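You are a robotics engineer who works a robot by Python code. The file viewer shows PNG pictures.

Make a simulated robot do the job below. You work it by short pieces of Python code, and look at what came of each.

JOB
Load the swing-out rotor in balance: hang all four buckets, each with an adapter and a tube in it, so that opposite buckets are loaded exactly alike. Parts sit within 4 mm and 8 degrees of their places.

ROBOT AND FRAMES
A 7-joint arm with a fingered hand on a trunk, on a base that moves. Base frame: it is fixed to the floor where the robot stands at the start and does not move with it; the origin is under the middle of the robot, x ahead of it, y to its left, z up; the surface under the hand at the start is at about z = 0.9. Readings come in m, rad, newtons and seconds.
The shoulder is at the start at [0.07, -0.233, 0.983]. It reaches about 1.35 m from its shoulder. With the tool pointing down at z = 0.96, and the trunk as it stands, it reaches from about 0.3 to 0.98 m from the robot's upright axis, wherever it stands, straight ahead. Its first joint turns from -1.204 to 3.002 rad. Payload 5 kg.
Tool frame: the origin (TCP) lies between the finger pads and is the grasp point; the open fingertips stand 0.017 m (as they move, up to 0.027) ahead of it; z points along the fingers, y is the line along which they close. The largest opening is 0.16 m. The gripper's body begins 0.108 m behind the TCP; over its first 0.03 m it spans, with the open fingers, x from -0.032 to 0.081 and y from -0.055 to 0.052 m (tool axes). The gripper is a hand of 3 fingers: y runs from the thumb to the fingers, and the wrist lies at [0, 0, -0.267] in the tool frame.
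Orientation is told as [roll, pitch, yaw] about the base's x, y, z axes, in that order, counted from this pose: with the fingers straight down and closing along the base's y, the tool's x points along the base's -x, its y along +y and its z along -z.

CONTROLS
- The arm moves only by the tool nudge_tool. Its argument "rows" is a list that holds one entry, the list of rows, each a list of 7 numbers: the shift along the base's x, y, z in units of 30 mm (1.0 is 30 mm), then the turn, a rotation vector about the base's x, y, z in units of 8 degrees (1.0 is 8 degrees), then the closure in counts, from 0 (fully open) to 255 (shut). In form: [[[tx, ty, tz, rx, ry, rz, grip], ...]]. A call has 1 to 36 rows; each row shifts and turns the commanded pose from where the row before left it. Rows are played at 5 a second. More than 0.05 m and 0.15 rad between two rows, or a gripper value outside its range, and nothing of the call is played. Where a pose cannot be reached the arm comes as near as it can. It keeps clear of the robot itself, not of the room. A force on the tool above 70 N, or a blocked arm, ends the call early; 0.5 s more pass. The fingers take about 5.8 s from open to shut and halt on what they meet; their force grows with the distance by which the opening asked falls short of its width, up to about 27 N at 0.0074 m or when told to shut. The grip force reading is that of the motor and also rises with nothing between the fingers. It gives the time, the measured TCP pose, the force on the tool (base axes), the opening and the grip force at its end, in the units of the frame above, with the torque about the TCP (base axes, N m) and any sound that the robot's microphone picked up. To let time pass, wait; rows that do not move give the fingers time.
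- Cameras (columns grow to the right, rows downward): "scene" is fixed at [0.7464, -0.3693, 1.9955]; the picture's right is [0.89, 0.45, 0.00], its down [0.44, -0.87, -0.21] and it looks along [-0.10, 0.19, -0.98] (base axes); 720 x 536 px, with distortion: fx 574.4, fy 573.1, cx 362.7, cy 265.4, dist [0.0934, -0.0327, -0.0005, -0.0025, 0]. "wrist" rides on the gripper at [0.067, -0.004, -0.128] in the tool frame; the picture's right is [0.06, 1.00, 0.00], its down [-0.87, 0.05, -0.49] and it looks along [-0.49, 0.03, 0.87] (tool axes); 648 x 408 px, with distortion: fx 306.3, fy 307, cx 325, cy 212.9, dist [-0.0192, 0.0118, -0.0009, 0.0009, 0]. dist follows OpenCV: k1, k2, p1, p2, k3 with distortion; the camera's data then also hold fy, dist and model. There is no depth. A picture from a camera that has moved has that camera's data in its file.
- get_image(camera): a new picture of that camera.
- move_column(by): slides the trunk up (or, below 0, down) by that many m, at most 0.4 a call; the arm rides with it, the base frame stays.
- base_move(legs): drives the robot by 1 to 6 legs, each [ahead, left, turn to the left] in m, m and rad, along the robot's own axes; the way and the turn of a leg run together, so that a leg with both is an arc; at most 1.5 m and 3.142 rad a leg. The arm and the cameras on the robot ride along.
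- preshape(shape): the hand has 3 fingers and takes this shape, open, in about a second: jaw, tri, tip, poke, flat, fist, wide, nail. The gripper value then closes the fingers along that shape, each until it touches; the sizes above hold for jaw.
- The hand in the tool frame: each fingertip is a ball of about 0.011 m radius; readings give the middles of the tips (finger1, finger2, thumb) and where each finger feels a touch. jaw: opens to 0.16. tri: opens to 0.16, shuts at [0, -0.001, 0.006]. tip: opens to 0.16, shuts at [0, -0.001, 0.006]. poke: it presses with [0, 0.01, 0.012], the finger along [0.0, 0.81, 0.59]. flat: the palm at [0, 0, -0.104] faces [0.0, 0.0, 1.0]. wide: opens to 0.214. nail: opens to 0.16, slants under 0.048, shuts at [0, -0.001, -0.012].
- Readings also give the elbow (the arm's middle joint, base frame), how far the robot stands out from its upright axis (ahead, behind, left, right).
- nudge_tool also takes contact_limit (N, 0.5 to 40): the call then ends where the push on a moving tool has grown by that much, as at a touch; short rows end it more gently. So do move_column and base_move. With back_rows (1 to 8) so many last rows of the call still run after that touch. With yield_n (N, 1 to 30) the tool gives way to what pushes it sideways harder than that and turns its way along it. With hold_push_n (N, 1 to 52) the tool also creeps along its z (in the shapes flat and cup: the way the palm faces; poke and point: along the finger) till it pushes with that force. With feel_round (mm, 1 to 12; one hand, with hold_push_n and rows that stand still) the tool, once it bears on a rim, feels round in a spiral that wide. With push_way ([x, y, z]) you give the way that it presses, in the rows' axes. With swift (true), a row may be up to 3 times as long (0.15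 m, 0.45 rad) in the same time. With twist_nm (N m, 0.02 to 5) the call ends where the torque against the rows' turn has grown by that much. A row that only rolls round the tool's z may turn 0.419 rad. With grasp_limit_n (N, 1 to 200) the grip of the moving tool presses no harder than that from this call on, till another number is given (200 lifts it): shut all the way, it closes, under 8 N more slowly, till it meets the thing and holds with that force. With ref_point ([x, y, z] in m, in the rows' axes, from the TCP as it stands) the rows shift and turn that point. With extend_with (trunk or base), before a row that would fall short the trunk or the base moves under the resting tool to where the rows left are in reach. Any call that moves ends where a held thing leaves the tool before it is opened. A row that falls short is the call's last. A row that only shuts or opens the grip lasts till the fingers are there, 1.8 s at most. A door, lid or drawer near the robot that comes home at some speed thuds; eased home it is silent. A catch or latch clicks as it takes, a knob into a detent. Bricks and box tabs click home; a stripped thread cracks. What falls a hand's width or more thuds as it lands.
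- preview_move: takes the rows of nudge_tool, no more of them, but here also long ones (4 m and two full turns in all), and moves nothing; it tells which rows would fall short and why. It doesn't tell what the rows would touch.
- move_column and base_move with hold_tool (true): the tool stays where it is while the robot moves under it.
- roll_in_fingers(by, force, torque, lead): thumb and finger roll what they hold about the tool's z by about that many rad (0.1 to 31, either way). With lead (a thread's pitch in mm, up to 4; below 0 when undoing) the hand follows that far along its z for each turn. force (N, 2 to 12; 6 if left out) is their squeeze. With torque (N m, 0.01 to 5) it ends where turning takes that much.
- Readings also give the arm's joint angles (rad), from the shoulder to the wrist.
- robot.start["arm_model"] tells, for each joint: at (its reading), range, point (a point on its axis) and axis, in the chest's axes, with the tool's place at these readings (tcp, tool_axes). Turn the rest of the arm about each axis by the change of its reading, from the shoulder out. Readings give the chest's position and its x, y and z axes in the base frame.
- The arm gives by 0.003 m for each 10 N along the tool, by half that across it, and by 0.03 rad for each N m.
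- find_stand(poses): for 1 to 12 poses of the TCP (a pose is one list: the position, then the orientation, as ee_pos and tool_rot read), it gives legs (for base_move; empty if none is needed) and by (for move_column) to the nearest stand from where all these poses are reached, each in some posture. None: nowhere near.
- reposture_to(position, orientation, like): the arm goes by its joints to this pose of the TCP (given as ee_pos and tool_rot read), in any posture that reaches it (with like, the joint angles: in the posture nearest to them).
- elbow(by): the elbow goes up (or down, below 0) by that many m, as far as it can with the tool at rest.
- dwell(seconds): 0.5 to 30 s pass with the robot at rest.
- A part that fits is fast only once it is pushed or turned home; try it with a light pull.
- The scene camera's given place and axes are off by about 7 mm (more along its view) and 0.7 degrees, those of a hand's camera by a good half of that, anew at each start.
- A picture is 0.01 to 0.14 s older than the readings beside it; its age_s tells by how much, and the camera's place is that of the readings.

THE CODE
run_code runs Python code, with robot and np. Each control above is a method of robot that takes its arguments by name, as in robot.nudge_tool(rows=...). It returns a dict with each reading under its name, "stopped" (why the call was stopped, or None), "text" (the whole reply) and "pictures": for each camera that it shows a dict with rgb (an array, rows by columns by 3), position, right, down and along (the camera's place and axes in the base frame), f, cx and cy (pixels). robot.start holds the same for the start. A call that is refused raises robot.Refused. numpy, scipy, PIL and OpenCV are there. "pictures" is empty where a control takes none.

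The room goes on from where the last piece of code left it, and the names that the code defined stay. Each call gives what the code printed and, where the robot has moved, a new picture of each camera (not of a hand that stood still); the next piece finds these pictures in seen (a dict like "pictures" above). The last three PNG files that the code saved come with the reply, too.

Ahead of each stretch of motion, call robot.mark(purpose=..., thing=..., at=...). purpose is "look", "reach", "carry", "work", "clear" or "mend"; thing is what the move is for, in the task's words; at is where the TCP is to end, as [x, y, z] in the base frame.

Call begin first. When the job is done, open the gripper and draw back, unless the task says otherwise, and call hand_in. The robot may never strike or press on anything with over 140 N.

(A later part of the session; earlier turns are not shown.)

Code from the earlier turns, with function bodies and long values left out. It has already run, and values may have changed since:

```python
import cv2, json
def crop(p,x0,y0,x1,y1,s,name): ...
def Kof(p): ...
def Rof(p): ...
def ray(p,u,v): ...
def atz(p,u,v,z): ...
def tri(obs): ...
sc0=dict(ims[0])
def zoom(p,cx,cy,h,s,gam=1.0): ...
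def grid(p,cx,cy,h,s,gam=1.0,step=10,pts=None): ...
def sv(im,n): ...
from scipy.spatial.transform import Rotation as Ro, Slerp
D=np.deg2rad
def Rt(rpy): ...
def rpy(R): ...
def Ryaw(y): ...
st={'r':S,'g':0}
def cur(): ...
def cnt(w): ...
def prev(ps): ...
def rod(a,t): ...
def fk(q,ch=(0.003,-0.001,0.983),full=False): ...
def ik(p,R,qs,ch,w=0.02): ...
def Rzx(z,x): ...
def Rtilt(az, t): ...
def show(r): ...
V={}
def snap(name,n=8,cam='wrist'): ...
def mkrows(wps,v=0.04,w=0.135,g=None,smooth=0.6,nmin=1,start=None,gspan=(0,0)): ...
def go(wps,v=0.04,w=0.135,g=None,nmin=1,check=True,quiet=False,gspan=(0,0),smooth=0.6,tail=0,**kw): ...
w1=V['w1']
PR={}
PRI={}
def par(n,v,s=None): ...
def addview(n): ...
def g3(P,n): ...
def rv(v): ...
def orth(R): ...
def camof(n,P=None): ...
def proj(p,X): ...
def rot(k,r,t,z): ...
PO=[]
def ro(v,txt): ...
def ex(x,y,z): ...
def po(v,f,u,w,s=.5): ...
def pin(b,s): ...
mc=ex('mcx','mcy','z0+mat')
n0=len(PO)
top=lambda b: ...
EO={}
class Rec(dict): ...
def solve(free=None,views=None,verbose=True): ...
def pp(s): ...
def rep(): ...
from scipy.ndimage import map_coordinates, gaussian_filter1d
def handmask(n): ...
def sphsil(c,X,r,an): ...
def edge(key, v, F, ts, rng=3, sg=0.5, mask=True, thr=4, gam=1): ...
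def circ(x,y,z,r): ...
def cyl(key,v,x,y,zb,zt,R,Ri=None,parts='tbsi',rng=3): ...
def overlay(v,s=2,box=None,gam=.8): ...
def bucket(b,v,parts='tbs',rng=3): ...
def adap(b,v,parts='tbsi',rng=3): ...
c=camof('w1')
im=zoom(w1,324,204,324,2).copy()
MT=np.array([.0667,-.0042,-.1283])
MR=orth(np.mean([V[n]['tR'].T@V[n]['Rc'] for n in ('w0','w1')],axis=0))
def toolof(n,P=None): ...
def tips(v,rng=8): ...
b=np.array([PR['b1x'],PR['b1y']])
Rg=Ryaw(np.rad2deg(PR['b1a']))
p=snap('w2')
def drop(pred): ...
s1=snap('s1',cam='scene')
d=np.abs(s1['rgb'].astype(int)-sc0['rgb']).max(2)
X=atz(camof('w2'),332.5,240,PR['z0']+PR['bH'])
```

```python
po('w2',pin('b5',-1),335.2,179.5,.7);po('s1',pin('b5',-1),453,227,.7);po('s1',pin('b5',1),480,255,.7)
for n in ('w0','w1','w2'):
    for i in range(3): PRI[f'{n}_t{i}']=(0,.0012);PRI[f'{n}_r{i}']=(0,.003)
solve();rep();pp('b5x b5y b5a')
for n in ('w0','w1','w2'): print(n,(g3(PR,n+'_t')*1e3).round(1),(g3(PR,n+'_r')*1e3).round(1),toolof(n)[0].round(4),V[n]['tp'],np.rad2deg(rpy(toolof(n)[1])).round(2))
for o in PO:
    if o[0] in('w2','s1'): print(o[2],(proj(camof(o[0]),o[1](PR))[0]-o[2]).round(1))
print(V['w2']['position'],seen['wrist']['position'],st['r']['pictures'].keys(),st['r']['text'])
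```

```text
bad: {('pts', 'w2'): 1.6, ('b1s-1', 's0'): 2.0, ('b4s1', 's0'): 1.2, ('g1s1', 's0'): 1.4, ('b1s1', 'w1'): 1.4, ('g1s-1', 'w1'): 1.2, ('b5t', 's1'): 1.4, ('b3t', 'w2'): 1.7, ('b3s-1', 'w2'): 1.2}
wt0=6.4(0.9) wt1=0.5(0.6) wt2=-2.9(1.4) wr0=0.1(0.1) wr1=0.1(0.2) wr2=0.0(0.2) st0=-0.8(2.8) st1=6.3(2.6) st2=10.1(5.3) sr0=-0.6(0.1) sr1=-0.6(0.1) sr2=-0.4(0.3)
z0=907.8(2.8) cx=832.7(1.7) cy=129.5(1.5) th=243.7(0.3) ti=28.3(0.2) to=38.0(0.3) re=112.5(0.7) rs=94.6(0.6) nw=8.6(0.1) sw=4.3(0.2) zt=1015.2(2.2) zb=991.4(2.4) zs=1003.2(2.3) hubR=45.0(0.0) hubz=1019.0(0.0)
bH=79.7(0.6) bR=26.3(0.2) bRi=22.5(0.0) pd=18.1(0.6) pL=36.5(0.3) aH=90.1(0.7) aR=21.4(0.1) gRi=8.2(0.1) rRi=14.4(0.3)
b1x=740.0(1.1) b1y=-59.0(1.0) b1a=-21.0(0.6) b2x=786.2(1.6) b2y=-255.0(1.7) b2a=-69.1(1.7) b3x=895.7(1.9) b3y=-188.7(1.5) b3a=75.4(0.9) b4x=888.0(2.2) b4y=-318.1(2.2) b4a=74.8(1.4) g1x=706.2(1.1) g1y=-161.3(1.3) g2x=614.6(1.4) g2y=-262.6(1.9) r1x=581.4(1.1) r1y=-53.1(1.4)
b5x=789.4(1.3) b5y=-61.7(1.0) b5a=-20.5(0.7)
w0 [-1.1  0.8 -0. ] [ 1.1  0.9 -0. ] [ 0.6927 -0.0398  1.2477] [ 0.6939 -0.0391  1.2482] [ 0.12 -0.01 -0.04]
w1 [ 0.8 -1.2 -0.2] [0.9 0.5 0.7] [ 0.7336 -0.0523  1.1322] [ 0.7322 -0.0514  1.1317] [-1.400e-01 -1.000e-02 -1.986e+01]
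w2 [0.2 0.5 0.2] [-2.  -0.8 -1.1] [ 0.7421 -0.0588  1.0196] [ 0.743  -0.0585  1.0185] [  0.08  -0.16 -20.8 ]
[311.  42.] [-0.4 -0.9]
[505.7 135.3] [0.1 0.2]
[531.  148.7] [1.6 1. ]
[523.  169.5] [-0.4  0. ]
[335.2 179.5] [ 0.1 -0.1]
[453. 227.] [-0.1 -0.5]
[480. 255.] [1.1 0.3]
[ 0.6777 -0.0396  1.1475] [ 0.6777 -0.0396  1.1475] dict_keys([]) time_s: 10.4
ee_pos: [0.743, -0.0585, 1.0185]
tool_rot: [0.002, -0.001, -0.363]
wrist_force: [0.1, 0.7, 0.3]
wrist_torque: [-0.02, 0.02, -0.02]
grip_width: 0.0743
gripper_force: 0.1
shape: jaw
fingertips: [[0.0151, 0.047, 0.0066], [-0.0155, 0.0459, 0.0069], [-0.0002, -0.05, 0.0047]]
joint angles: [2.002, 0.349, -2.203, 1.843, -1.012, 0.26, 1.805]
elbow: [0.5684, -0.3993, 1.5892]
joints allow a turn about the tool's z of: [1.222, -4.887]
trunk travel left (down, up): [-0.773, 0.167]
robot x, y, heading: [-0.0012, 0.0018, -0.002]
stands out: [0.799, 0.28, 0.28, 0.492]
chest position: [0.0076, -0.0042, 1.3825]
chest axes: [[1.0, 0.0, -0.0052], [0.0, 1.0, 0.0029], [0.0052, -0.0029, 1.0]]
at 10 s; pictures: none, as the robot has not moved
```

```python
LOG=[]
def meas(): return np.array(st['r']['ee_pos'],float),Rt(st['r']['tool_rot'])
st['est']=(np.array([.7421,-.0584,1.0189]),Rt([0,0,D(-20.85)]))
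def cur(): return st['est'][0].copy(),st['est'][1].copy()
def blend(a,b,k): return a[0]+k*(b[0]-a[0]),Ro.from_rotvec(k*Ro.from_matrix(b[1]@a[1].T).as_rotvec()).as_matrix()@a[1]
def play(rows,k=.35,**kw):
    p,R=cur()
    for x in rows: p=p+np.array(x[:3])*.03;R=Ro.from_rotvec(np.array(x[3:6])*D(8)).as_matrix()@R
    r=robot.nudge_tool(rows=[rows],**kw);st['r']=r;st['g']=rows[-1][6];m=meas();LOG.append((p,m[0],r['stopped']))
    st['est']=m if (r['stopped'] or any(a in kw for a in('hold_push_n','yield_n')) or np.linalg.norm(m[0]-p)>.006) else blend((p,R),m,k)
    return r
def go(wps,v=0.04,w=0.135,g=None,nmin=1,check=True,quiet=False,gspan=(0,0),smooth=0.6,tail=0,**kw):
    rows=mkrows(wps,v,w,g,smooth,nmin,gspan=gspan)
    rows+= [[0,0,0,0,0,0,rows[-1][6]]]*tail
    for i in range(0,len(rows),36):
        rr=rows[i:i+36]
        if check:
            t=robot.preview_move(rows=[rr])['text']
            if not t.startswith('every row'): raise RuntimeError(t)
        r=play(rr,**kw)
        if r['stopped']: break
    if not quiet: show(r);print('   off target mm',((meas()[0]-wps[-1][0])*1e3).round(1))
    return r
def grip(g,n=1,**kw):
    r=play([[0,0,0,0,0,0,float(g)]]*n,k=.2,**kw);show(r);return r
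def snap(name,n=8,cam='wrist'):
    ims=[robot.get_image(camera=cam)['pictures'][cam] for i in range(n if cam=='wrist' else 2)]
    p=dict(ims[0]);p['rgb']=np.mean([i['rgb'] for i in ims],axis=0).round().astype(np.uint8);p['cam']=cam
    p['tp'],p['tR']=meas();p['est']=cur();p['tips']=np.array(st['r']['fingertips']);V[name]=p
    if cam=='wrist':
        for i in range(3): par(f'{name}_t{i}',0,.0012);par(f'{name}_r{i}',0,.0025)
    return p
b=np.array([PR['b5x'],PR['b5y']]);Rg=Ryaw(np.rad2deg(PR['b5a']))
robot.mark(purpose='reach',thing='first bucket',at=[*map(float,b),0.9835])
r=go([((*b,1.016),Rg),((*b,.9835),Rg)],v=.016)
p=snap('w3')
for rg in (5,2): bucket('b5','w3','t',rg);bucket('b3','w3','bs',rg);adap('g1','w3','tbs',rg);solve(verbose=rg==2)
rep();pp('b5x b5y');o,R=toolof('w3');print('rim in tool',R.T@(np.array([PR['b5x'],PR['b5y'],PR['z0']+PR['bH']])-o))
sv(overlay('w3'),'a.png')
```

```text
{'stopped': None, 'time_s': 12.1, 'ee_pos': [0.7882, -0.0612, 0.9847], 'wrist_force': [-0.9, 0.5, -0.4], 'wrist_torque': [0.01, 0.01, -0.04], 'grip_width': 0.0753, 'gripper_force': 0.1, 'joint angles': [1.913, 0.337, -2.176, 1.707, -1.045, 0.251, 1.703]} rpy [  0.17   0.17 -20.8 ]
   fingertips: [[0.015, 0.0482, 0.0064], [-0.0143, 0.0479, 0.0059], [-0.0002, -0.05, 0.0047]]
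   joints allow a turn about the tool's z of: [1.396, -4.887]
   off target mm [-1.2  0.5  1.2]
bad: {('pts', 'w2'): 1.6, ('b1s-1', 's0'): 2.0, ('b4s1', 's0'): 1.1, ('g1s1', 's0'): 1.3, ('b1s1', 'w1'): 1.4, ('g1s-1', 'w1'): 1.2, ('b5t', 's1'): 1.4, ('b3t', 'w2'): 1.8, ('b3s-1', 'w2'): 1.3, ('b5t', 'w3'): 2.5}
wt0=6.8(0.9) wt1=0.5(0.6) wt2=-3.0(1.4) wr0=0.1(0.1) wr1=-0.0(0.2) wr2=0.0(0.2) st0=-1.0(2.7) st1=6.7(2.5) st2=6.2(4.6) sr0=-0.6(0.1) sr1=-0.6(0.1) sr2=-0.4(0.2)
z0=905.8(2.3) cx=833.9(1.5) cy=130.4(1.3) th=243.7(0.3) ti=28.4(0.2) to=38.2(0.2) re=113.2(0.6) rs=95.1(0.5) nw=8.6(0.1) sw=4.3(0.2) zt=1013.4(1.9) zb=989.5(2.0) zs=1001.4(2.0) hubR=45.0(0.0) hubz=1019.0(0.0)
bH=80.1(0.5) bR=26.4(0.1) bRi=22.5(0.0) pd=18.3(0.6) pL=36.7(0.3) aH=90.7(0.6) aR=21.5(0.1) gRi=8.3(0.1) rRi=14.5(0.3)
b1x=740.6(0.9) b1y=-59.2(0.9) b1a=-21.1(0.6) b2x=787.0(1.4) b2y=-256.2(1.5) b2a=-69.1(1.7) b3x=897.1(1.6) b3y=-189.5(1.3) b3a=75.4(0.9) b4x=889.3(1.9) b4y=-319.7(1.8) b4a=74.7(1.4) g1x=706.5(1.0) g1y=-161.9(1.2) g2x=614.5(1.3) g2y=-263.8(1.7) r1x=581.1(1.0) r1y=-53.1(1.3)
b5x=790.3(1.1) b5y=-62.2(0.9)
rim in tool [-1.58250850e-03 -7.98395439e-06 -4.14323939e-04]
at 12 s; pictures: scene, wrist, a.png
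```

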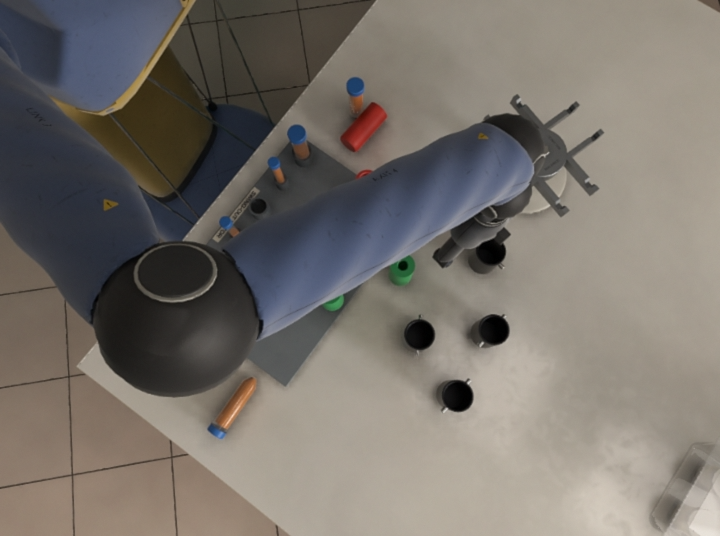

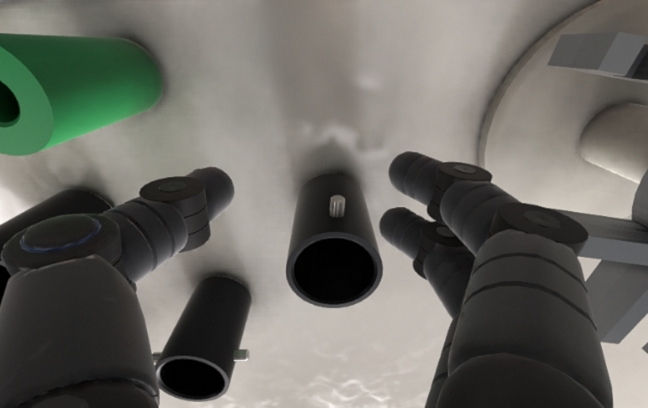

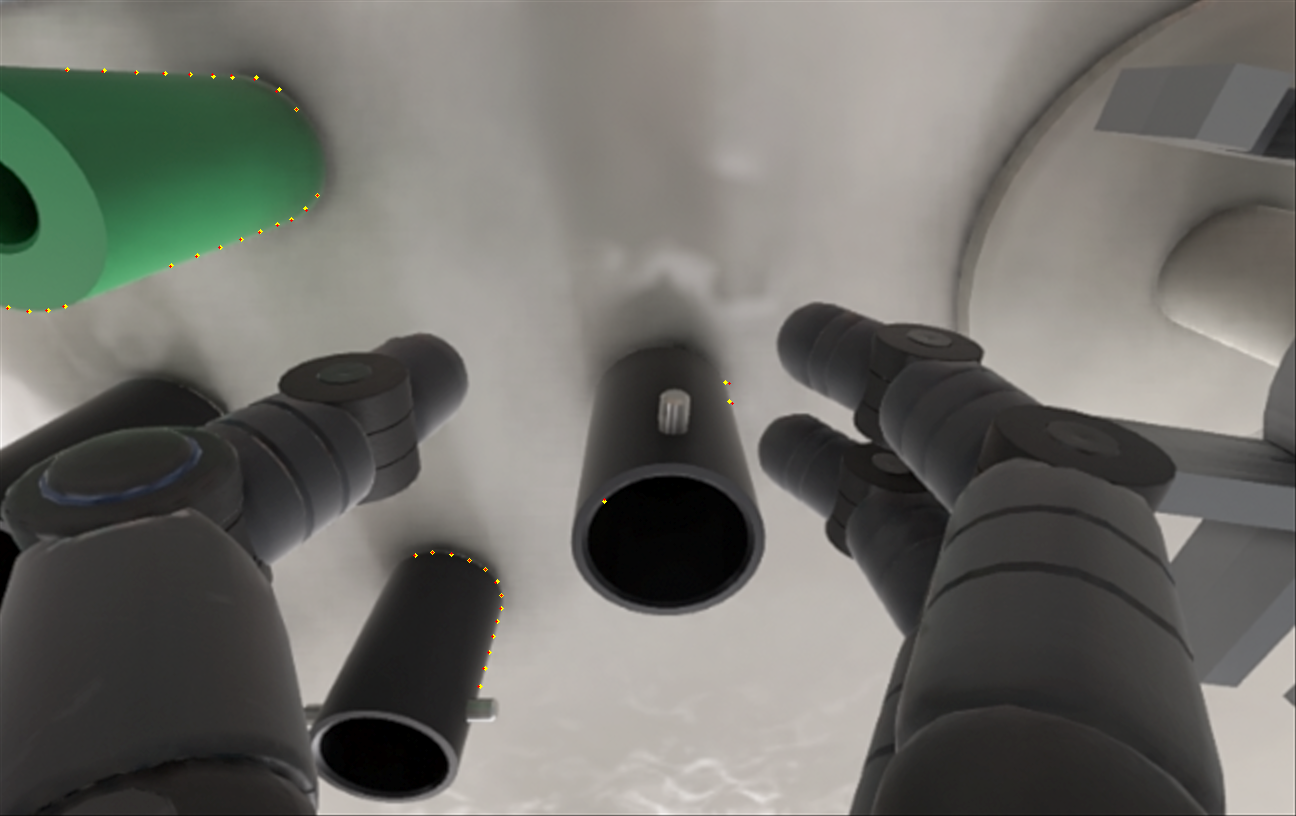

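```python
drop(lambda k:k==('b5t','w3'))
def locb(name,v,u,w,a,parts='ts'):
    X=atz(camof(v),u,w,PR['z0']+PR['bH']);par(name+'x',X[0],.1);par(name+'y',X[1],.1);par(name+'a',a,.3)
    for rg in (6,3,1.5): bucket(name,v,parts,rg);solve(free=[name+'x',name+'y'],views=[v],verbose=rg<2)
    pp(name+'x '+name+'y')
locb('b6','w3',334,267,PR['b5a'])
r=robot.dwell(seconds=1.0);st['r']=r;show(r)
p=snap('w4');s=snap('s2',cam='scene')
print(np.abs(p['rgb'].astype(int)-V['w3']['rgb'])[160:320,270:390].mean())
sv(zoom(s,470,245,70,7),'a.png')
```

```text
bad: {}
b6x=833.6(0.1) b6y=-63.8(0.1)
{'stopped': None, 'time_s': 13.1, 'ee_pos': [0.7881, -0.0611, 0.9848], 'wrist_force': [0.2, 1.2, -0.3], 'wrist_torque': [0.0, 0.02, -0.02], 'grip_width': 0.0753, 'gripper_force': 0.1, 'joint angles': [1.913, 0.337, -2.178, 1.707, -1.044, 0.251, 1.703]} rpy [  0.06   0.17 -20.8 ]
   mean force: [0.06, -0.15, 0.15]
   fingertips: [[0.015, 0.0482, 0.0064], [-0.0143, 0.0479, 0.0059], [-0.0002, -0.05, 0.0047]]
3.6030729166666666
at 13 s; pictures: scene, wrist, a.png
```

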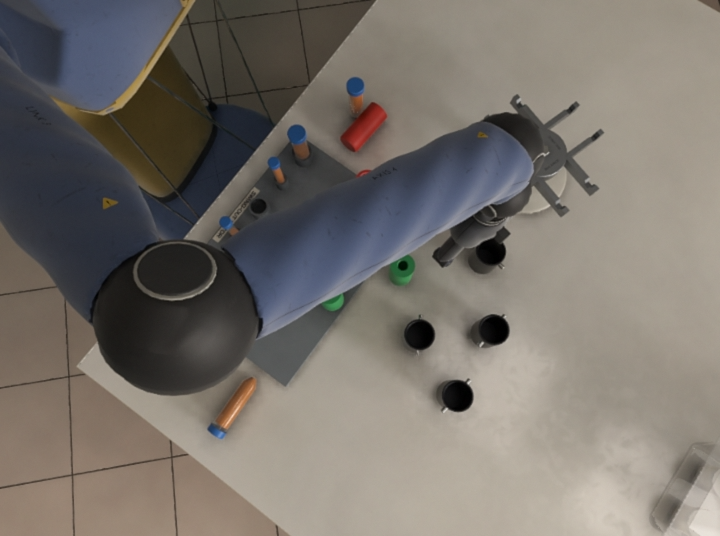

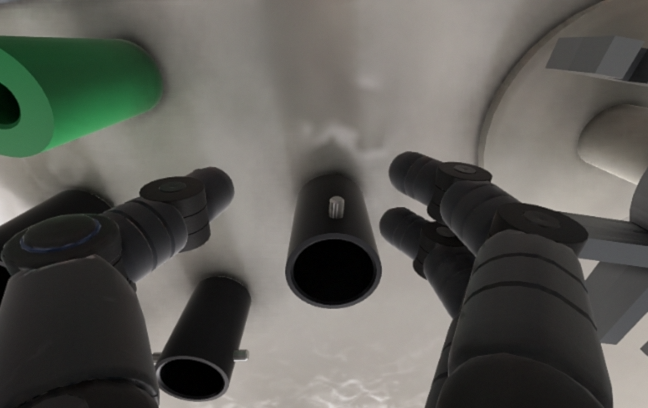

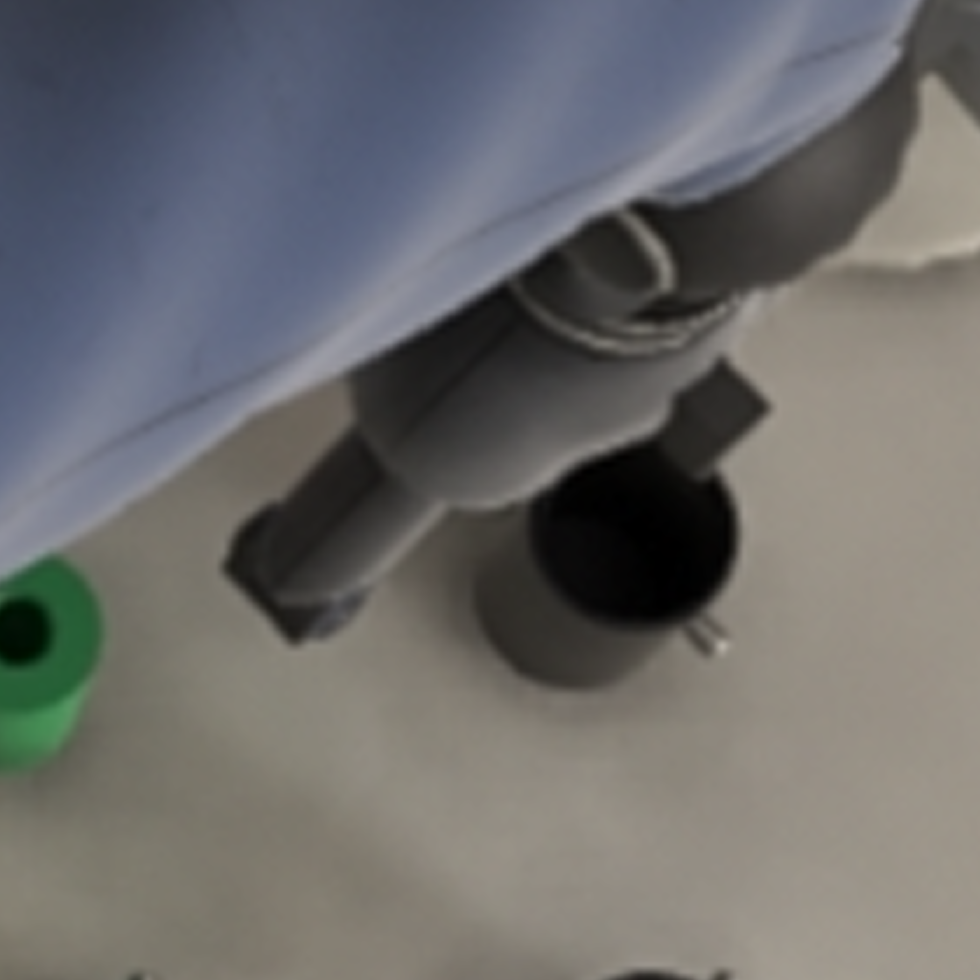

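```python
def onx(v,u,w,x):
    o,R=toolof(v);a,d=ray(camof(v),u,w);a=R.T@(a-o);d=R.T@d;return (a+d*(x-a[0])/d[0]).round(4)
for v,L in [('w3',[('f dip',464,169,.028),('f dip edge',491,175,.028),('f pip',541,219,.031),('f pip edge',587,234,.031),('t dip',172,187,.014),('t dip edge',140,193,.014),('t pip',60,232,.018)]),('w1',[('f dip',517,176,.028),('f pip',569,226,.031),('t dip',104,184,.014)]),('w0',[('f dip',527,177,.028),('f pip',556,223,.031)])]:
    for n,u,w,x in L: print(v,n,onx(v,u,w,x))
o,R=toolof('w3')
for t in ('ti','to','-ti','-to'):
    X=rot(0,'re',t,'zt')(PR);print(t,X.round(4),(R.T@(X-o)).round(4))
```

```text
w3 f dip [ 0.028   0.0594 -0.0186]
w3 f dip edge [ 0.028   0.0678 -0.0235]
w3 f pip [ 0.031   0.0617 -0.062 ]
w3 f pip edge [ 0.031   0.0692 -0.0685]
w3 t dip [ 0.014  -0.0553 -0.0202]
w3 t dip edge [ 0.014  -0.0645 -0.0269]
w3 t pip [ 0.018  -0.068  -0.0605]
w1 f dip [ 0.028   0.0782 -0.0229]
w1 f pip [ 0.031   0.0672 -0.0649]
w1 t dip [ 0.014  -0.0817 -0.0209]
w0 f dip [ 0.028   0.0819 -0.0234]
w0 f pip [ 0.031   0.0646 -0.0637]
ti [0.8091 0.0164 1.0134] [ 0.0087  0.08   -0.0281]
to [0.8179 0.012  1.0134] [-0.001   0.0791 -0.0281]
-ti [0.7582 0.0416 1.0134] [ 0.0653  0.0855 -0.0281]
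-to [0.7494 0.0459 1.0134] [ 0.075   0.0865 -0.0281]
at 13 s; pictures: none, as the robot has not moved
```

```python
po('w3',pin('b6',-1),337.5,198.5,.7);solve(free=['b6x','b6y','b6a'],views=['w3']);pp('b6x b6y b6a')
b=np.array([PR['b6x'],PR['b6y']]);Rg=Ryaw(np.rad2deg(PR['b6a']));p0=cur()[0]
robot.mark(purpose='reach',thing='first bucket',at=[*map(float,b),0.9825])
r=go([((p0[0]+.004,p0[1]-.0015,1.012),Rg),((*b,1.012),Rg),((*b,.9825),Rg)],v=.016)
p=snap('w5');print(proj(camof('w5'),[*b,.986]))
```

```text
bad: {}
b6x=833.6(0.1) b6y=-63.8(0.1) b6a=-20.7(0.6)
{'stopped': None, 'time_s': 15.1, 'ee_pos': [0.8321, -0.0629, 0.9817], 'wrist_force': [-0.2, -0.3, 0.6], 'wrist_torque': [0.0, -0.03, -0.01], 'grip_width': 0.0753, 'gripper_force': 0.1, 'joint angles': [1.89, 0.304, -2.187, 1.583, -1.051, 0.295, 1.625]} rpy [  0.06   0.17 -20.8 ]
   fingertips: [[0.015, 0.0482, 0.0064], [-0.0143, 0.0479, 0.0059], [-0.0002, -0.05, 0.0047]]
   joints allow a turn about the tool's z of: [1.396, -4.712]
   off target mm [-1.5  0.9 -0.8]
[[306.937953   211.70853185]]
at 15 s; pictures: scene, wrist
```

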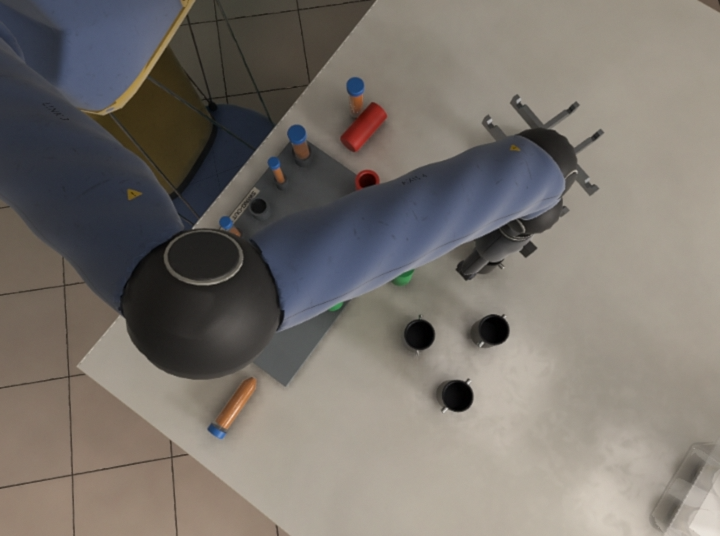

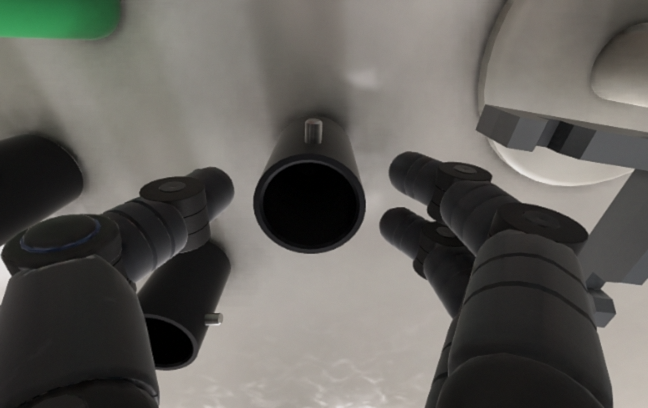

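```python
drop(lambda k:k[0].startswith('b5') or k[1]=='s1');PO[:]=[o for o in PO if o[0]!='s1' and not(o[0]=='w2' and abs(o[2][0]-335.2)<.01)]
sv(grid(V['w5'],540,135,70,8,.7),'b.png');sv(grid(V['w3'],595,55,55,8,.7),'c.png')
for rg in (7,3,1.5):
    bucket('b6','w5','ts',rg);edge('b6n','w5',circ('b6x','b6y','z0+bH','bR'),D(np.linspace(100,220,10)),min(rg,3),thr=2);bucket('b3','w5','s',rg);bucket('b2','w5','bs',rg);bucket('b2','w3','bs',rg);solve(verbose=rg<2)
rep();pp('b6x b6y');o,R=toolof('w5');print('rim in tool',(R.T@(np.array([PR['b6x'],PR['b6y'],PR['z0']+PR['bH']])-o)).round(4),o)
sv(overlay('w5'),'a.png')
```

```text
bad: {('pts', 'w2'): 1.5, ('b1s-1', 's0'): 1.7, ('b1s1', 's0'): 1.2, ('b4s1', 's0'): 1.2, ('g1s1', 's0'): 1.5, ('b3s-1', 'w0'): 1.1, ('b1s1', 'w1'): 1.5, ('g1s-1', 'w1'): 1.1, ('b3t', 'w2'): 1.5, ('b3s-1', 'w2'): 1.3}
wt0=6.1(0.8) wt1=0.9(0.6) wt2=-3.0(1.4) wr0=0.3(0.1) wr1=0.2(0.1) wr2=0.0(0.2) st0=-0.6(2.6) st1=6.0(2.5) st2=9.2(4.1) sr0=-0.6(0.1) sr1=-0.6(0.1) sr2=-0.6(0.2)
z0=905.5(2.0) cx=831.9(1.3) cy=129.8(1.2) th=243.7(0.2) ti=28.1(0.2) to=37.8(0.2) re=112.3(0.5) rs=94.3(0.5) nw=8.6(0.1) sw=4.3(0.2) zt=1016.1(1.8) zb=992.7(1.9) zs=1004.2(1.8) hubR=45.0(0.0) hubz=1019.0(0.0)
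bH=80.2(0.5) bR=26.4(0.1) bRi=22.5(0.0) pd=17.9(0.5) pL=36.7(0.3) aH=91.1(0.6) aR=21.4(0.1) gRi=8.2(0.1) rRi=14.4(0.3)
b1x=740.1(0.8) b1y=-58.4(0.9) b1a=-20.9(0.6) b2x=786.5(1.2) b2y=-254.8(1.3) b2a=-68.9(1.7) b3x=896.3(1.4) b3y=-188.1(1.1) b3a=75.4(0.9) b4x=888.7(1.6) b4y=-317.8(1.6) b4a=74.9(1.4) g1x=706.3(0.9) g1y=-161.1(1.1) g2x=614.5(1.3) g2y=-262.8(1.6) r1x=580.7(1.0) r1y=-52.9(1.3)
b6x=832.5(1.1) b6y=-63.6(0.9)
rim in tool [-0.0007 -0.0009 -0.0042] [ 0.83221144 -0.06251882  0.98145838]
at 15 s; pictures: b.png, c.png, a.png
```

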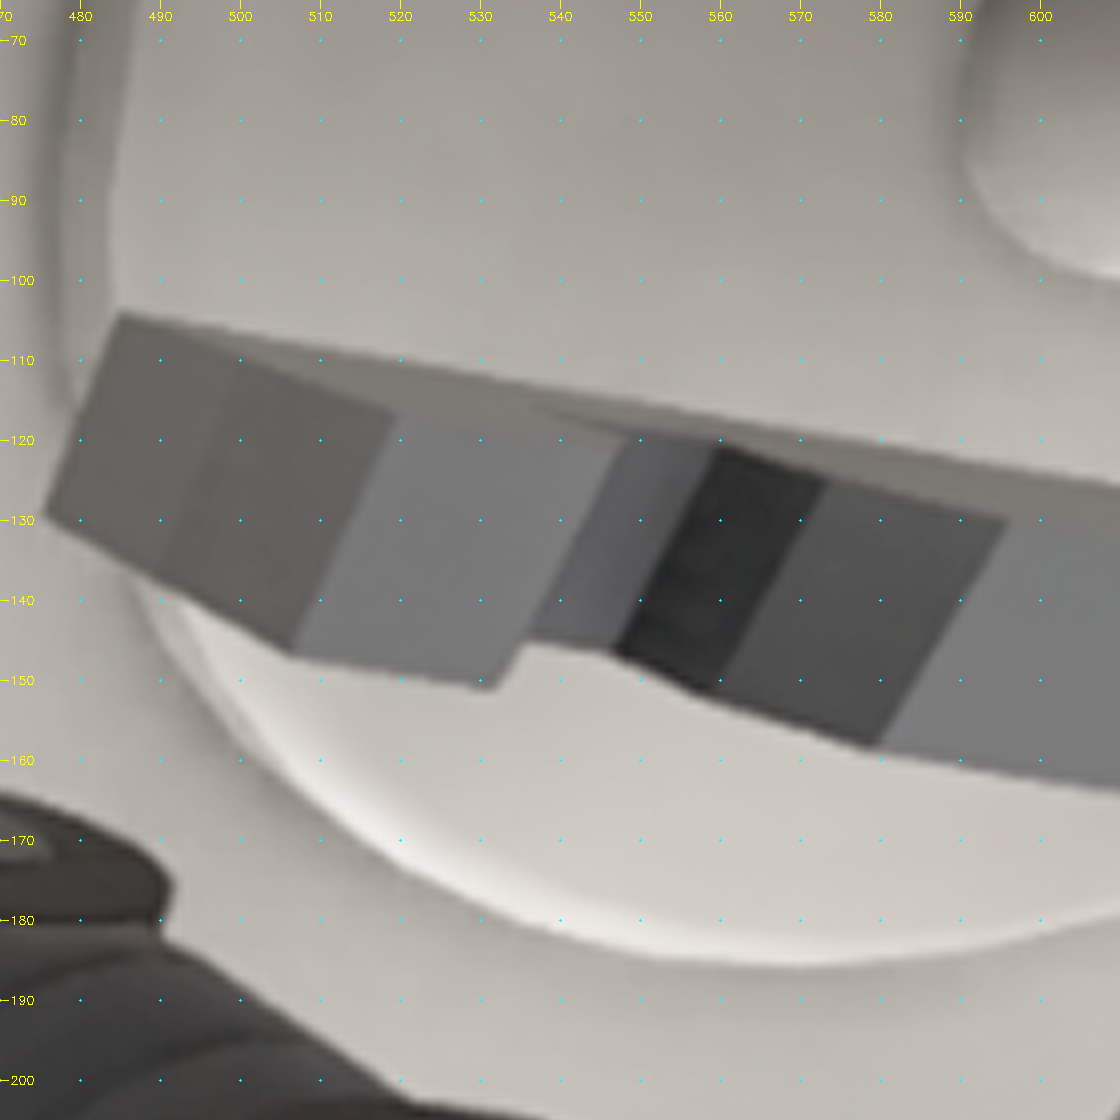

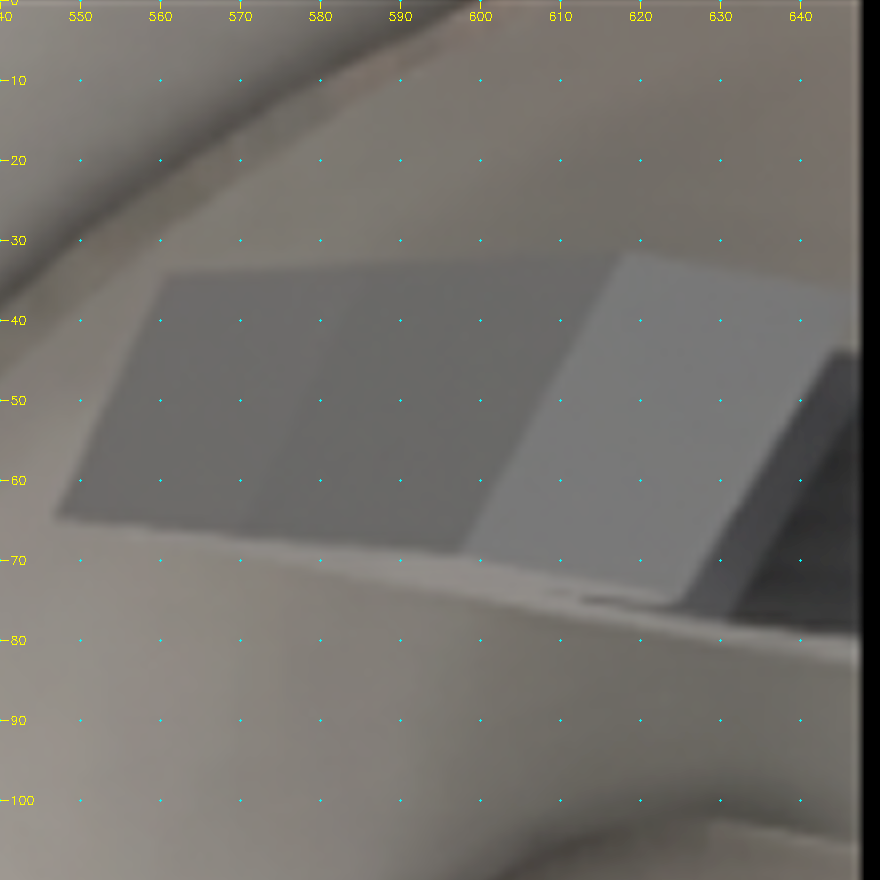

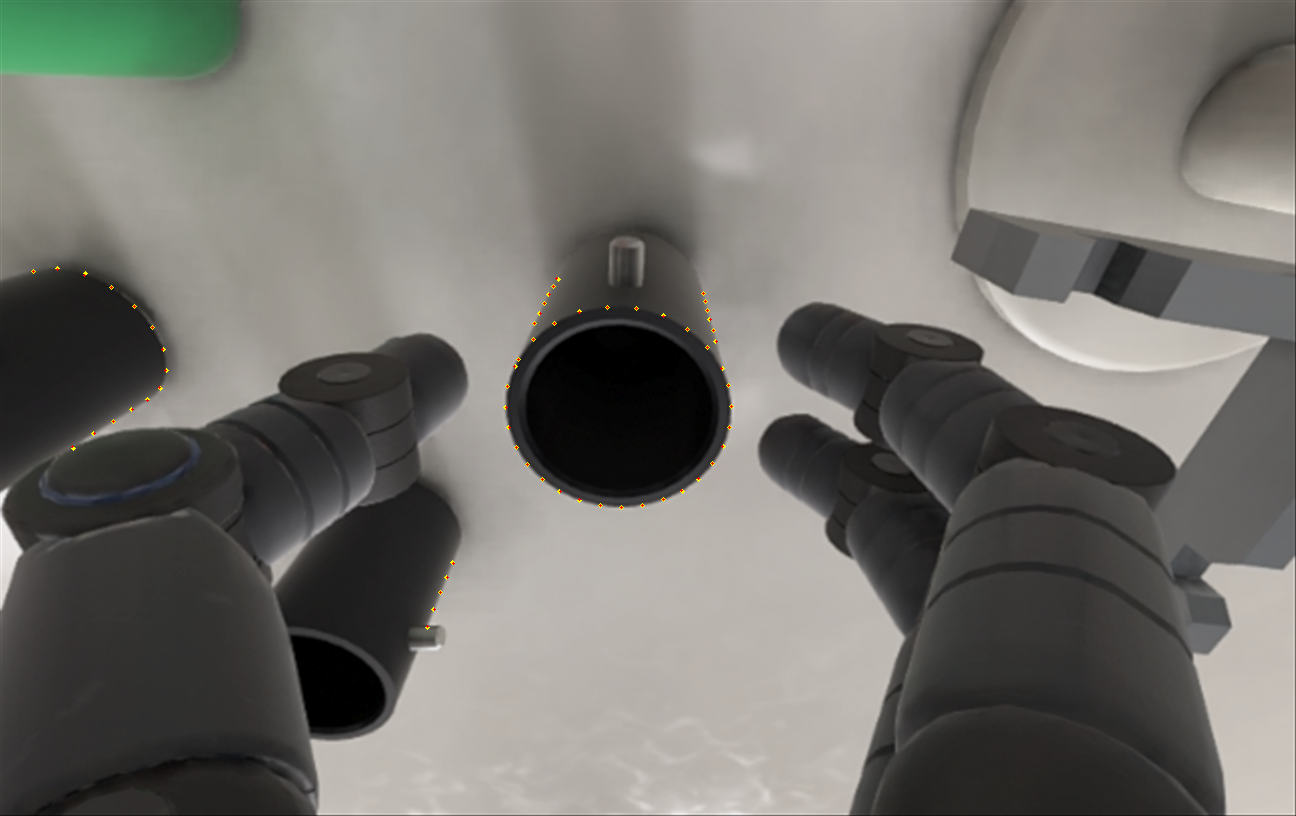

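```python
ro('w5','A ti re zb 485 103.8;A to re zb 475.4 129.4;A ti re zt 519.8 116.8;A to re zt 506 147.2;A to rs+nw zt 532 151.4;A ti rs-nw zt 596.2 130;A to rs-nw zt 579 158.8;A ti rs-sw zs 559.6 120.4;A to rs-sw zs 546 146.7')
ro('w3','A -to re zb 560.4 34.2;A -ti re zb 546.6 65;A -to re zt 618 31.2;A -ti re zt 597.3 69.5;A -ti rs+nw zt 624.7 75.3')
solve();rep()
r=grip(255,grasp_limit_n=15)
p=snap('w6')
```

```text
bad: {('pts', 'w2'): 1.5, ('b1s-1', 's0'): 1.9, ('b4s1', 's0'): 1.2, ('g1s1', 's0'): 1.5, ('b3s-1', 'w0'): 1.2, ('b1s1', 'w1'): 1.6, ('g1s-1', 'w1'): 1.3, ('b3t', 'w2'): 1.6, ('b3s-1', 'w2'): 1.3}
wt0=6.4(0.8) wt1=0.9(0.6) wt2=-3.0(1.4) wr0=0.2(0.1) wr1=0.1(0.1) wr2=0.0(0.2) st0=-0.3(2.6) st1=5.8(2.5) st2=7.6(4.1) sr0=-0.7(0.1) sr1=-0.7(0.1) sr2=-0.6(0.2)
z0=905.4(2.0) cx=832.6(1.3) cy=130.3(1.2) th=243.7(0.2) ti=28.2(0.1) to=38.1(0.2) re=112.7(0.5) rs=94.8(0.4) nw=8.6(0.1) sw=4.4(0.1) zt=1014.4(1.7) zb=990.6(1.8) zs=1002.7(1.8) hubR=45.0(0.0) hubz=1019.0(0.0)
bH=80.1(0.5) bR=26.5(0.1) bRi=22.5(0.0) pd=18.0(0.5) pL=36.7(0.3) aH=91.0(0.6) aR=21.5(0.1) gRi=8.3(0.1) rRi=14.5(0.3)
b1x=740.1(0.8) b1y=-58.7(0.9) b1a=-20.9(0.6) b2x=786.6(1.2) b2y=-255.3(1.3) b2a=-69.0(1.7) b3x=896.6(1.4) b3y=-188.6(1.1) b3a=75.4(0.9) b4x=889.0(1.6) b4y=-318.6(1.6) b4a=74.8(1.4) g1x=706.3(0.9) g1y=-161.4(1.1) g2x=614.4(1.3) g2y=-263.4(1.6) r1x=580.6(1.0) r1y=-53.1(1.3)
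{'stopped': None, 'time_s': 16.9, 'ee_pos': [0.8328, -0.0614, 0.9807], 'wrist_force': [-0.2, 0.0, 0.2], 'wrist_torque': [-0.04, 0.01, -0.01], 'grip_width': 0.0459, 'gripper_force': 15.2, 'joint angles': [1.89, 0.304, -2.187, 1.581, -1.049, 0.293, 1.625]} rpy [  0.06   0.17 -20.8 ]
   mean force: [-0.18, -0.19, 0.01]
   fingertips: [[0.0149, 0.0336, 0.0054], [-0.0147, 0.0343, 0.0068], [-0.0013, -0.0336, 0.0041]]
   touch: [[0.0119, 0.0254, 0.0056], [-0.0122, 0.0257, 0.0064], [-0.0019, -0.0256, 0.0043]]
   joints allow a turn about the tool's z of: [1.396, -4.712]
at 17 s; pictures: scene, wrist
```

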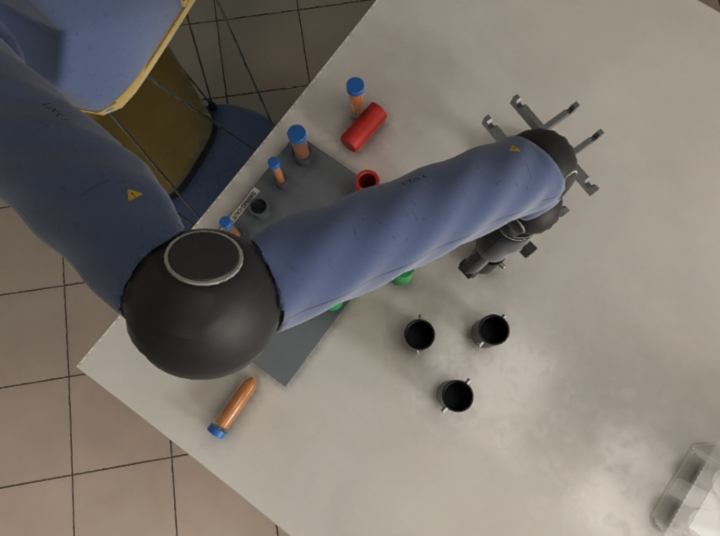

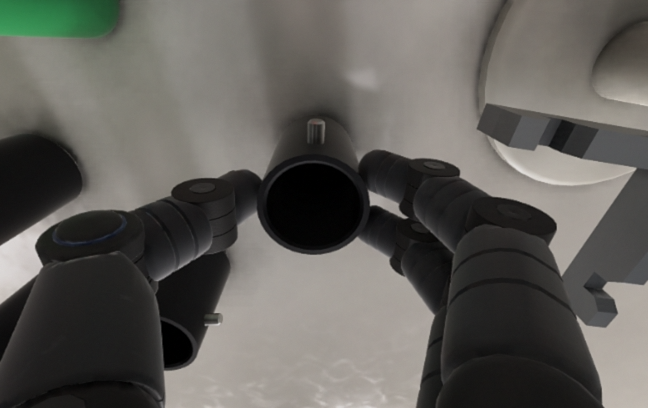

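```python
def station(k): return rot(k,'rs','0','zs')(PR)
def styaw(k): return np.rad2deg(PR['th'])+90*k-270   # two fingers toward hub
def occl(v,a,b,R,dil=3):
    if 'mask' not in V[v]: V[v]['mask']=handmask(v)
    c=camof(v);a=np.array(a);b=np.array(b);d=(b-a)/np.linalg.norm(b-a);e1=np.cross(d,[.31,.72,.13]);e1/=np.linalg.norm(e1);e2=np.cross(d,e1);t=np.linspace(0,2*np.pi,32);ring=R*(np.outer(np.cos(t),e1)+np.outer(np.sin(t),e2))
    X=np.vstack([a+ring,b+ring]);cc=(X-c['position'])@Rof(c).T;X=X[(cc[:,2]>.02)&(np.hypot(cc[:,0],cc[:,1])<2.2*cc[:,2])]
    if len(X)<3: return
    h=cv2.convexHull(proj(c,X).round().astype(np.int32));cv2.fillPoly(V[v]['mask'],[h],1);cv2.polylines(V[v]['mask'],[h],True,1,2*dil)
def line(A,B): return lambda P,t:np.outer(1-t,A(P))+np.outer(t,B(P))
def rotor(v,rng=3,ks=range(4)):
    c=camof(v)
    for k in ks:
        for t in ('ti','to','-ti','-to'):
            edge(f'R{k}{t}',v,line(rot(k,'0.046',t,'zt'),rot(k,'rs-nw',t,'zt')),np.linspace(.05,.92,6),rng,.7,thr=2.5)
        for s in ('','-'):
            for r_ in ('re','rs-nw','rs+nw'):
                edge(f'R{k}{s}{r_}',v,line(rot(k,r_,s+'ti','zt'),rot(k,r_,s+'to','zt')),np.linspace(.25,.75,3),rng,.7,thr=2.5)
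    d=c['position'][:2]-[PR['cx'],PR['cy']];a=np.arctan2(d[1],d[0])
    edge('hub',v,circ('cx','cy','hubz','hubR'),np.linspace(0,2*np.pi,28,endpoint=False),rng,1.,thr=3)
def heldpose(n,P):
    a=np.array([P[n+'x'],P[n+'y'],P[n+'z']]);R=rv(np.array([P[n+'u'],P[n+'v'],0]))@HB[n];return a,R
HB={}
def hcirc(v,n,d,r):
    def F(P,t):
        o,R=toolof(v,P);a,Q=heldpose(n,P);r_=eval(r,{},P);return o+(a+np.c_[r_*np.cos(t),r_*np.sin(t),eval(d,{},P)+0*t]@Q.T)@R.T
    return F
def heldinit(n,a,base=np.eye(3),sz=.004):
    for s,x in zip('xyz',a): par(n+s,x,sz)
    par(n+'u',0,.05);par(n+'v',0,.05);HB[n]=base
def held(v,n,H,R_,rng,near=True,d0='0',key='',sides=(.1,.8),Ri=None,top=True,bot=False):
    o,R=toolof(v);a,Q=heldpose(n,PR);c=Q.T@(R.T@(camof(v)['position']-o)-a);an=np.arctan2(c[1],c[0]);h=np.arccos(eval(R_,{},PR)/np.hypot(*c[:2]))
    if top: edge(n+key+'t',v,hcirc(v,n,d0,R_),np.linspace(an+h,an+2*np.pi-h,24),rng)
    if near: edge(n+key+'n',v,hcirc(v,n,d0,R_),np.linspace(an-h*.8,an+h*.8,10),min(rng,3),thr=2)
    if Ri: edge(n+key+'i',v,hcirc(v,n,d0,Ri),np.linspace(0,6.2,20),min(rng,1.5),.8,thr=2)
    if bot: edge(n+key+'b',v,hcirc(v,n,H,R_),np.linspace(an-h*.8,an+h*.8,10),rng,.8,thr=3)
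    if sides:
      for s in (-1,1):
        A=hcirc(v,n,d0,R_);B=hcirc(v,n,H,R_);q=np.array([an+s*h])
        edge(n+key+'s%d'%s,v,lambda P,t,A=A,B=B,q=q:A(P,q)*(1-t[:,None])+B(P,q)*t[:,None],np.linspace(*sides,8),rng,.6,thr=2.5)
def heldw(v,n):
    o,R=toolof(v);a,Q=heldpose(n,PR);return o+R@a,R@Q
def hfree(n): return [n+s for s in 'xyzuv']
heldinit('h0',[0,.001,-.004])
for rg in (4,1.5): held('w6','h0','bH','bR',rg);solve(free=hfree('h0'),views=['w6'])
pp('h0x h0y h0z h0u h0v')
A=station(0);p0=cur()[0];RA=Ryaw(styaw(0));print(A,styaw(0))
robot.mark(purpose='carry',thing='first bucket',at=[float(A[0]),float(A[1]),1.02])
r=go([((p0[0]-.003,p0[1],1.07),None),((p0[0]-.02,p0[1]+.04,1.108),None),((A[0],A[1],1.103),RA)],v=.03)
snap('w7');heldinit('h1',[0,.001,-.004])
for rg in (4,1.5): held('w7','h1','bH','bR',rg);solve(free=hfree('h1'),views=['w7'])
a,Q=heldw('w7','h1');occl('w7',a,a+Q[:,2]*.08,.0265)
for rg in (4,1.5): rotor('w7',rg);solve(verbose=rg<2)
pp('h1x h1y h1z h1u h1v');rep();sv(overlay('w7'),'a.png')
```

```text
bad: {('h0s-1', 'w6'): 2.0, ('h0s1', 'w6'): 2.6}
bad: {}
h0x=-0.8(0.1) h0y=1.0(0.1) h0z=-4.5(0.3) h0u=19.3(3.5) h0v=-6.5(4.6)
[0.79064032 0.04528897 1.00265437] -26.287255248507932
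{'stopped': None, 'time_s': 19.2, 'ee_pos': [0.7913, 0.0466, 1.1025], 'wrist_force': [-0.2, -0.5, -2.0], 'wrist_torque': [0.01, 0.02, 0.04], 'grip_width': 0.0459, 'gripper_force': 15.2, 'joint angles': [2.009, 0.199, -2.058, 1.627, -1.154, 0.4, 1.864]} rpy [  0.11  -0.06 -26.13]
   fingertips: [[0.0149, 0.0336, 0.0054], [-0.0147, 0.0343, 0.0068], [-0.0013, -0.0336, 0.0041]]
   touch: [[0.0121, 0.0252, 0.0055], [-0.0123, 0.0258, 0.0061], [-0.0016, -0.0253, 0.0035]]
   joints allow a turn about the tool's z of: [1.222, -5.061]
   off target mm [ 0.7  1.3 -0.5]
bad: {('h1n', 'w7'): 2.2}
bad: {}
bad: {('pts', 'w2'): 1.5, ('b1s-1', 's0'): 1.9, ('b4s1', 's0'): 1.2, ('g1s1', 's0'): 1.5, ('b3s-1', 'w0'): 1.2, ('b1s1', 'w1'): 1.6, ('g1s-1', 'w1'): 1.3, ('b3t', 'w2'): 1.6, ('b3s-1', 'w2'): 1.3, ('R2rs-nw', 'w7'): 1.2}
h1x=-0.7(0.6) h1y=1.0(0.7) h1z=-4.7(1.3) h1u=20.3(4.2) h1v=4.7(4.7)
wt0=6.3(0.8) wt1=0.8(0.6) wt2=-2.9(1.2) wr0=0.3(0.1) wr1=0.1(0.1) wr2=-0.0(0.2) st0=-0.3(2.6) st1=5.8(2.5) st2=8.2(3.9) sr0=-0.7(0.1) sr1=-0.7(0.1) sr2=-0.6(0.2)
z0=905.5(1.8) cx=832.4(1.1) cy=130.1(1.0) th=243.7(0.2) ti=28.2(0.1) to=38.1(0.2) re=112.7(0.5) rs=94.8(0.4) nw=8.6(0.1) sw=4.4(0.1) zt=1014.5(1.5) zb=990.7(1.6) zs=1002.8(1.5) hubR=44.9(0.3) hubz=1016.9(1.6)
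bH=80.1(0.5) bR=26.5(0.1) bRi=22.5(0.0) pd=18.0(0.5) pL=36.7(0.3) aH=91.0(0.5) aR=21.5(0.1) gRi=8.3(0.1) rRi=14.5(0.3)
b1x=740.0(0.8) b1y=-58.8(0.9) b1a=-20.9(0.6) b2x=786.5(1.2) b2y=-255.3(1.3) b2a=-69.0(1.6) b3x=896.4(1.2) b3y=-188.6(1.1) b3a=75.5(0.8) b4x=888.8(1.6) b4y=-318.5(1.5) b4a=74.9(1.4) g1x=706.2(0.9) g1y=-161.5(1.1) g2x=614.4(1.2) g2y=-263.3(1.5) r1x=580.6(1.0) r1y=-53.2(1.3)
at 19 s; pictures: scene, wrist, a.png
```

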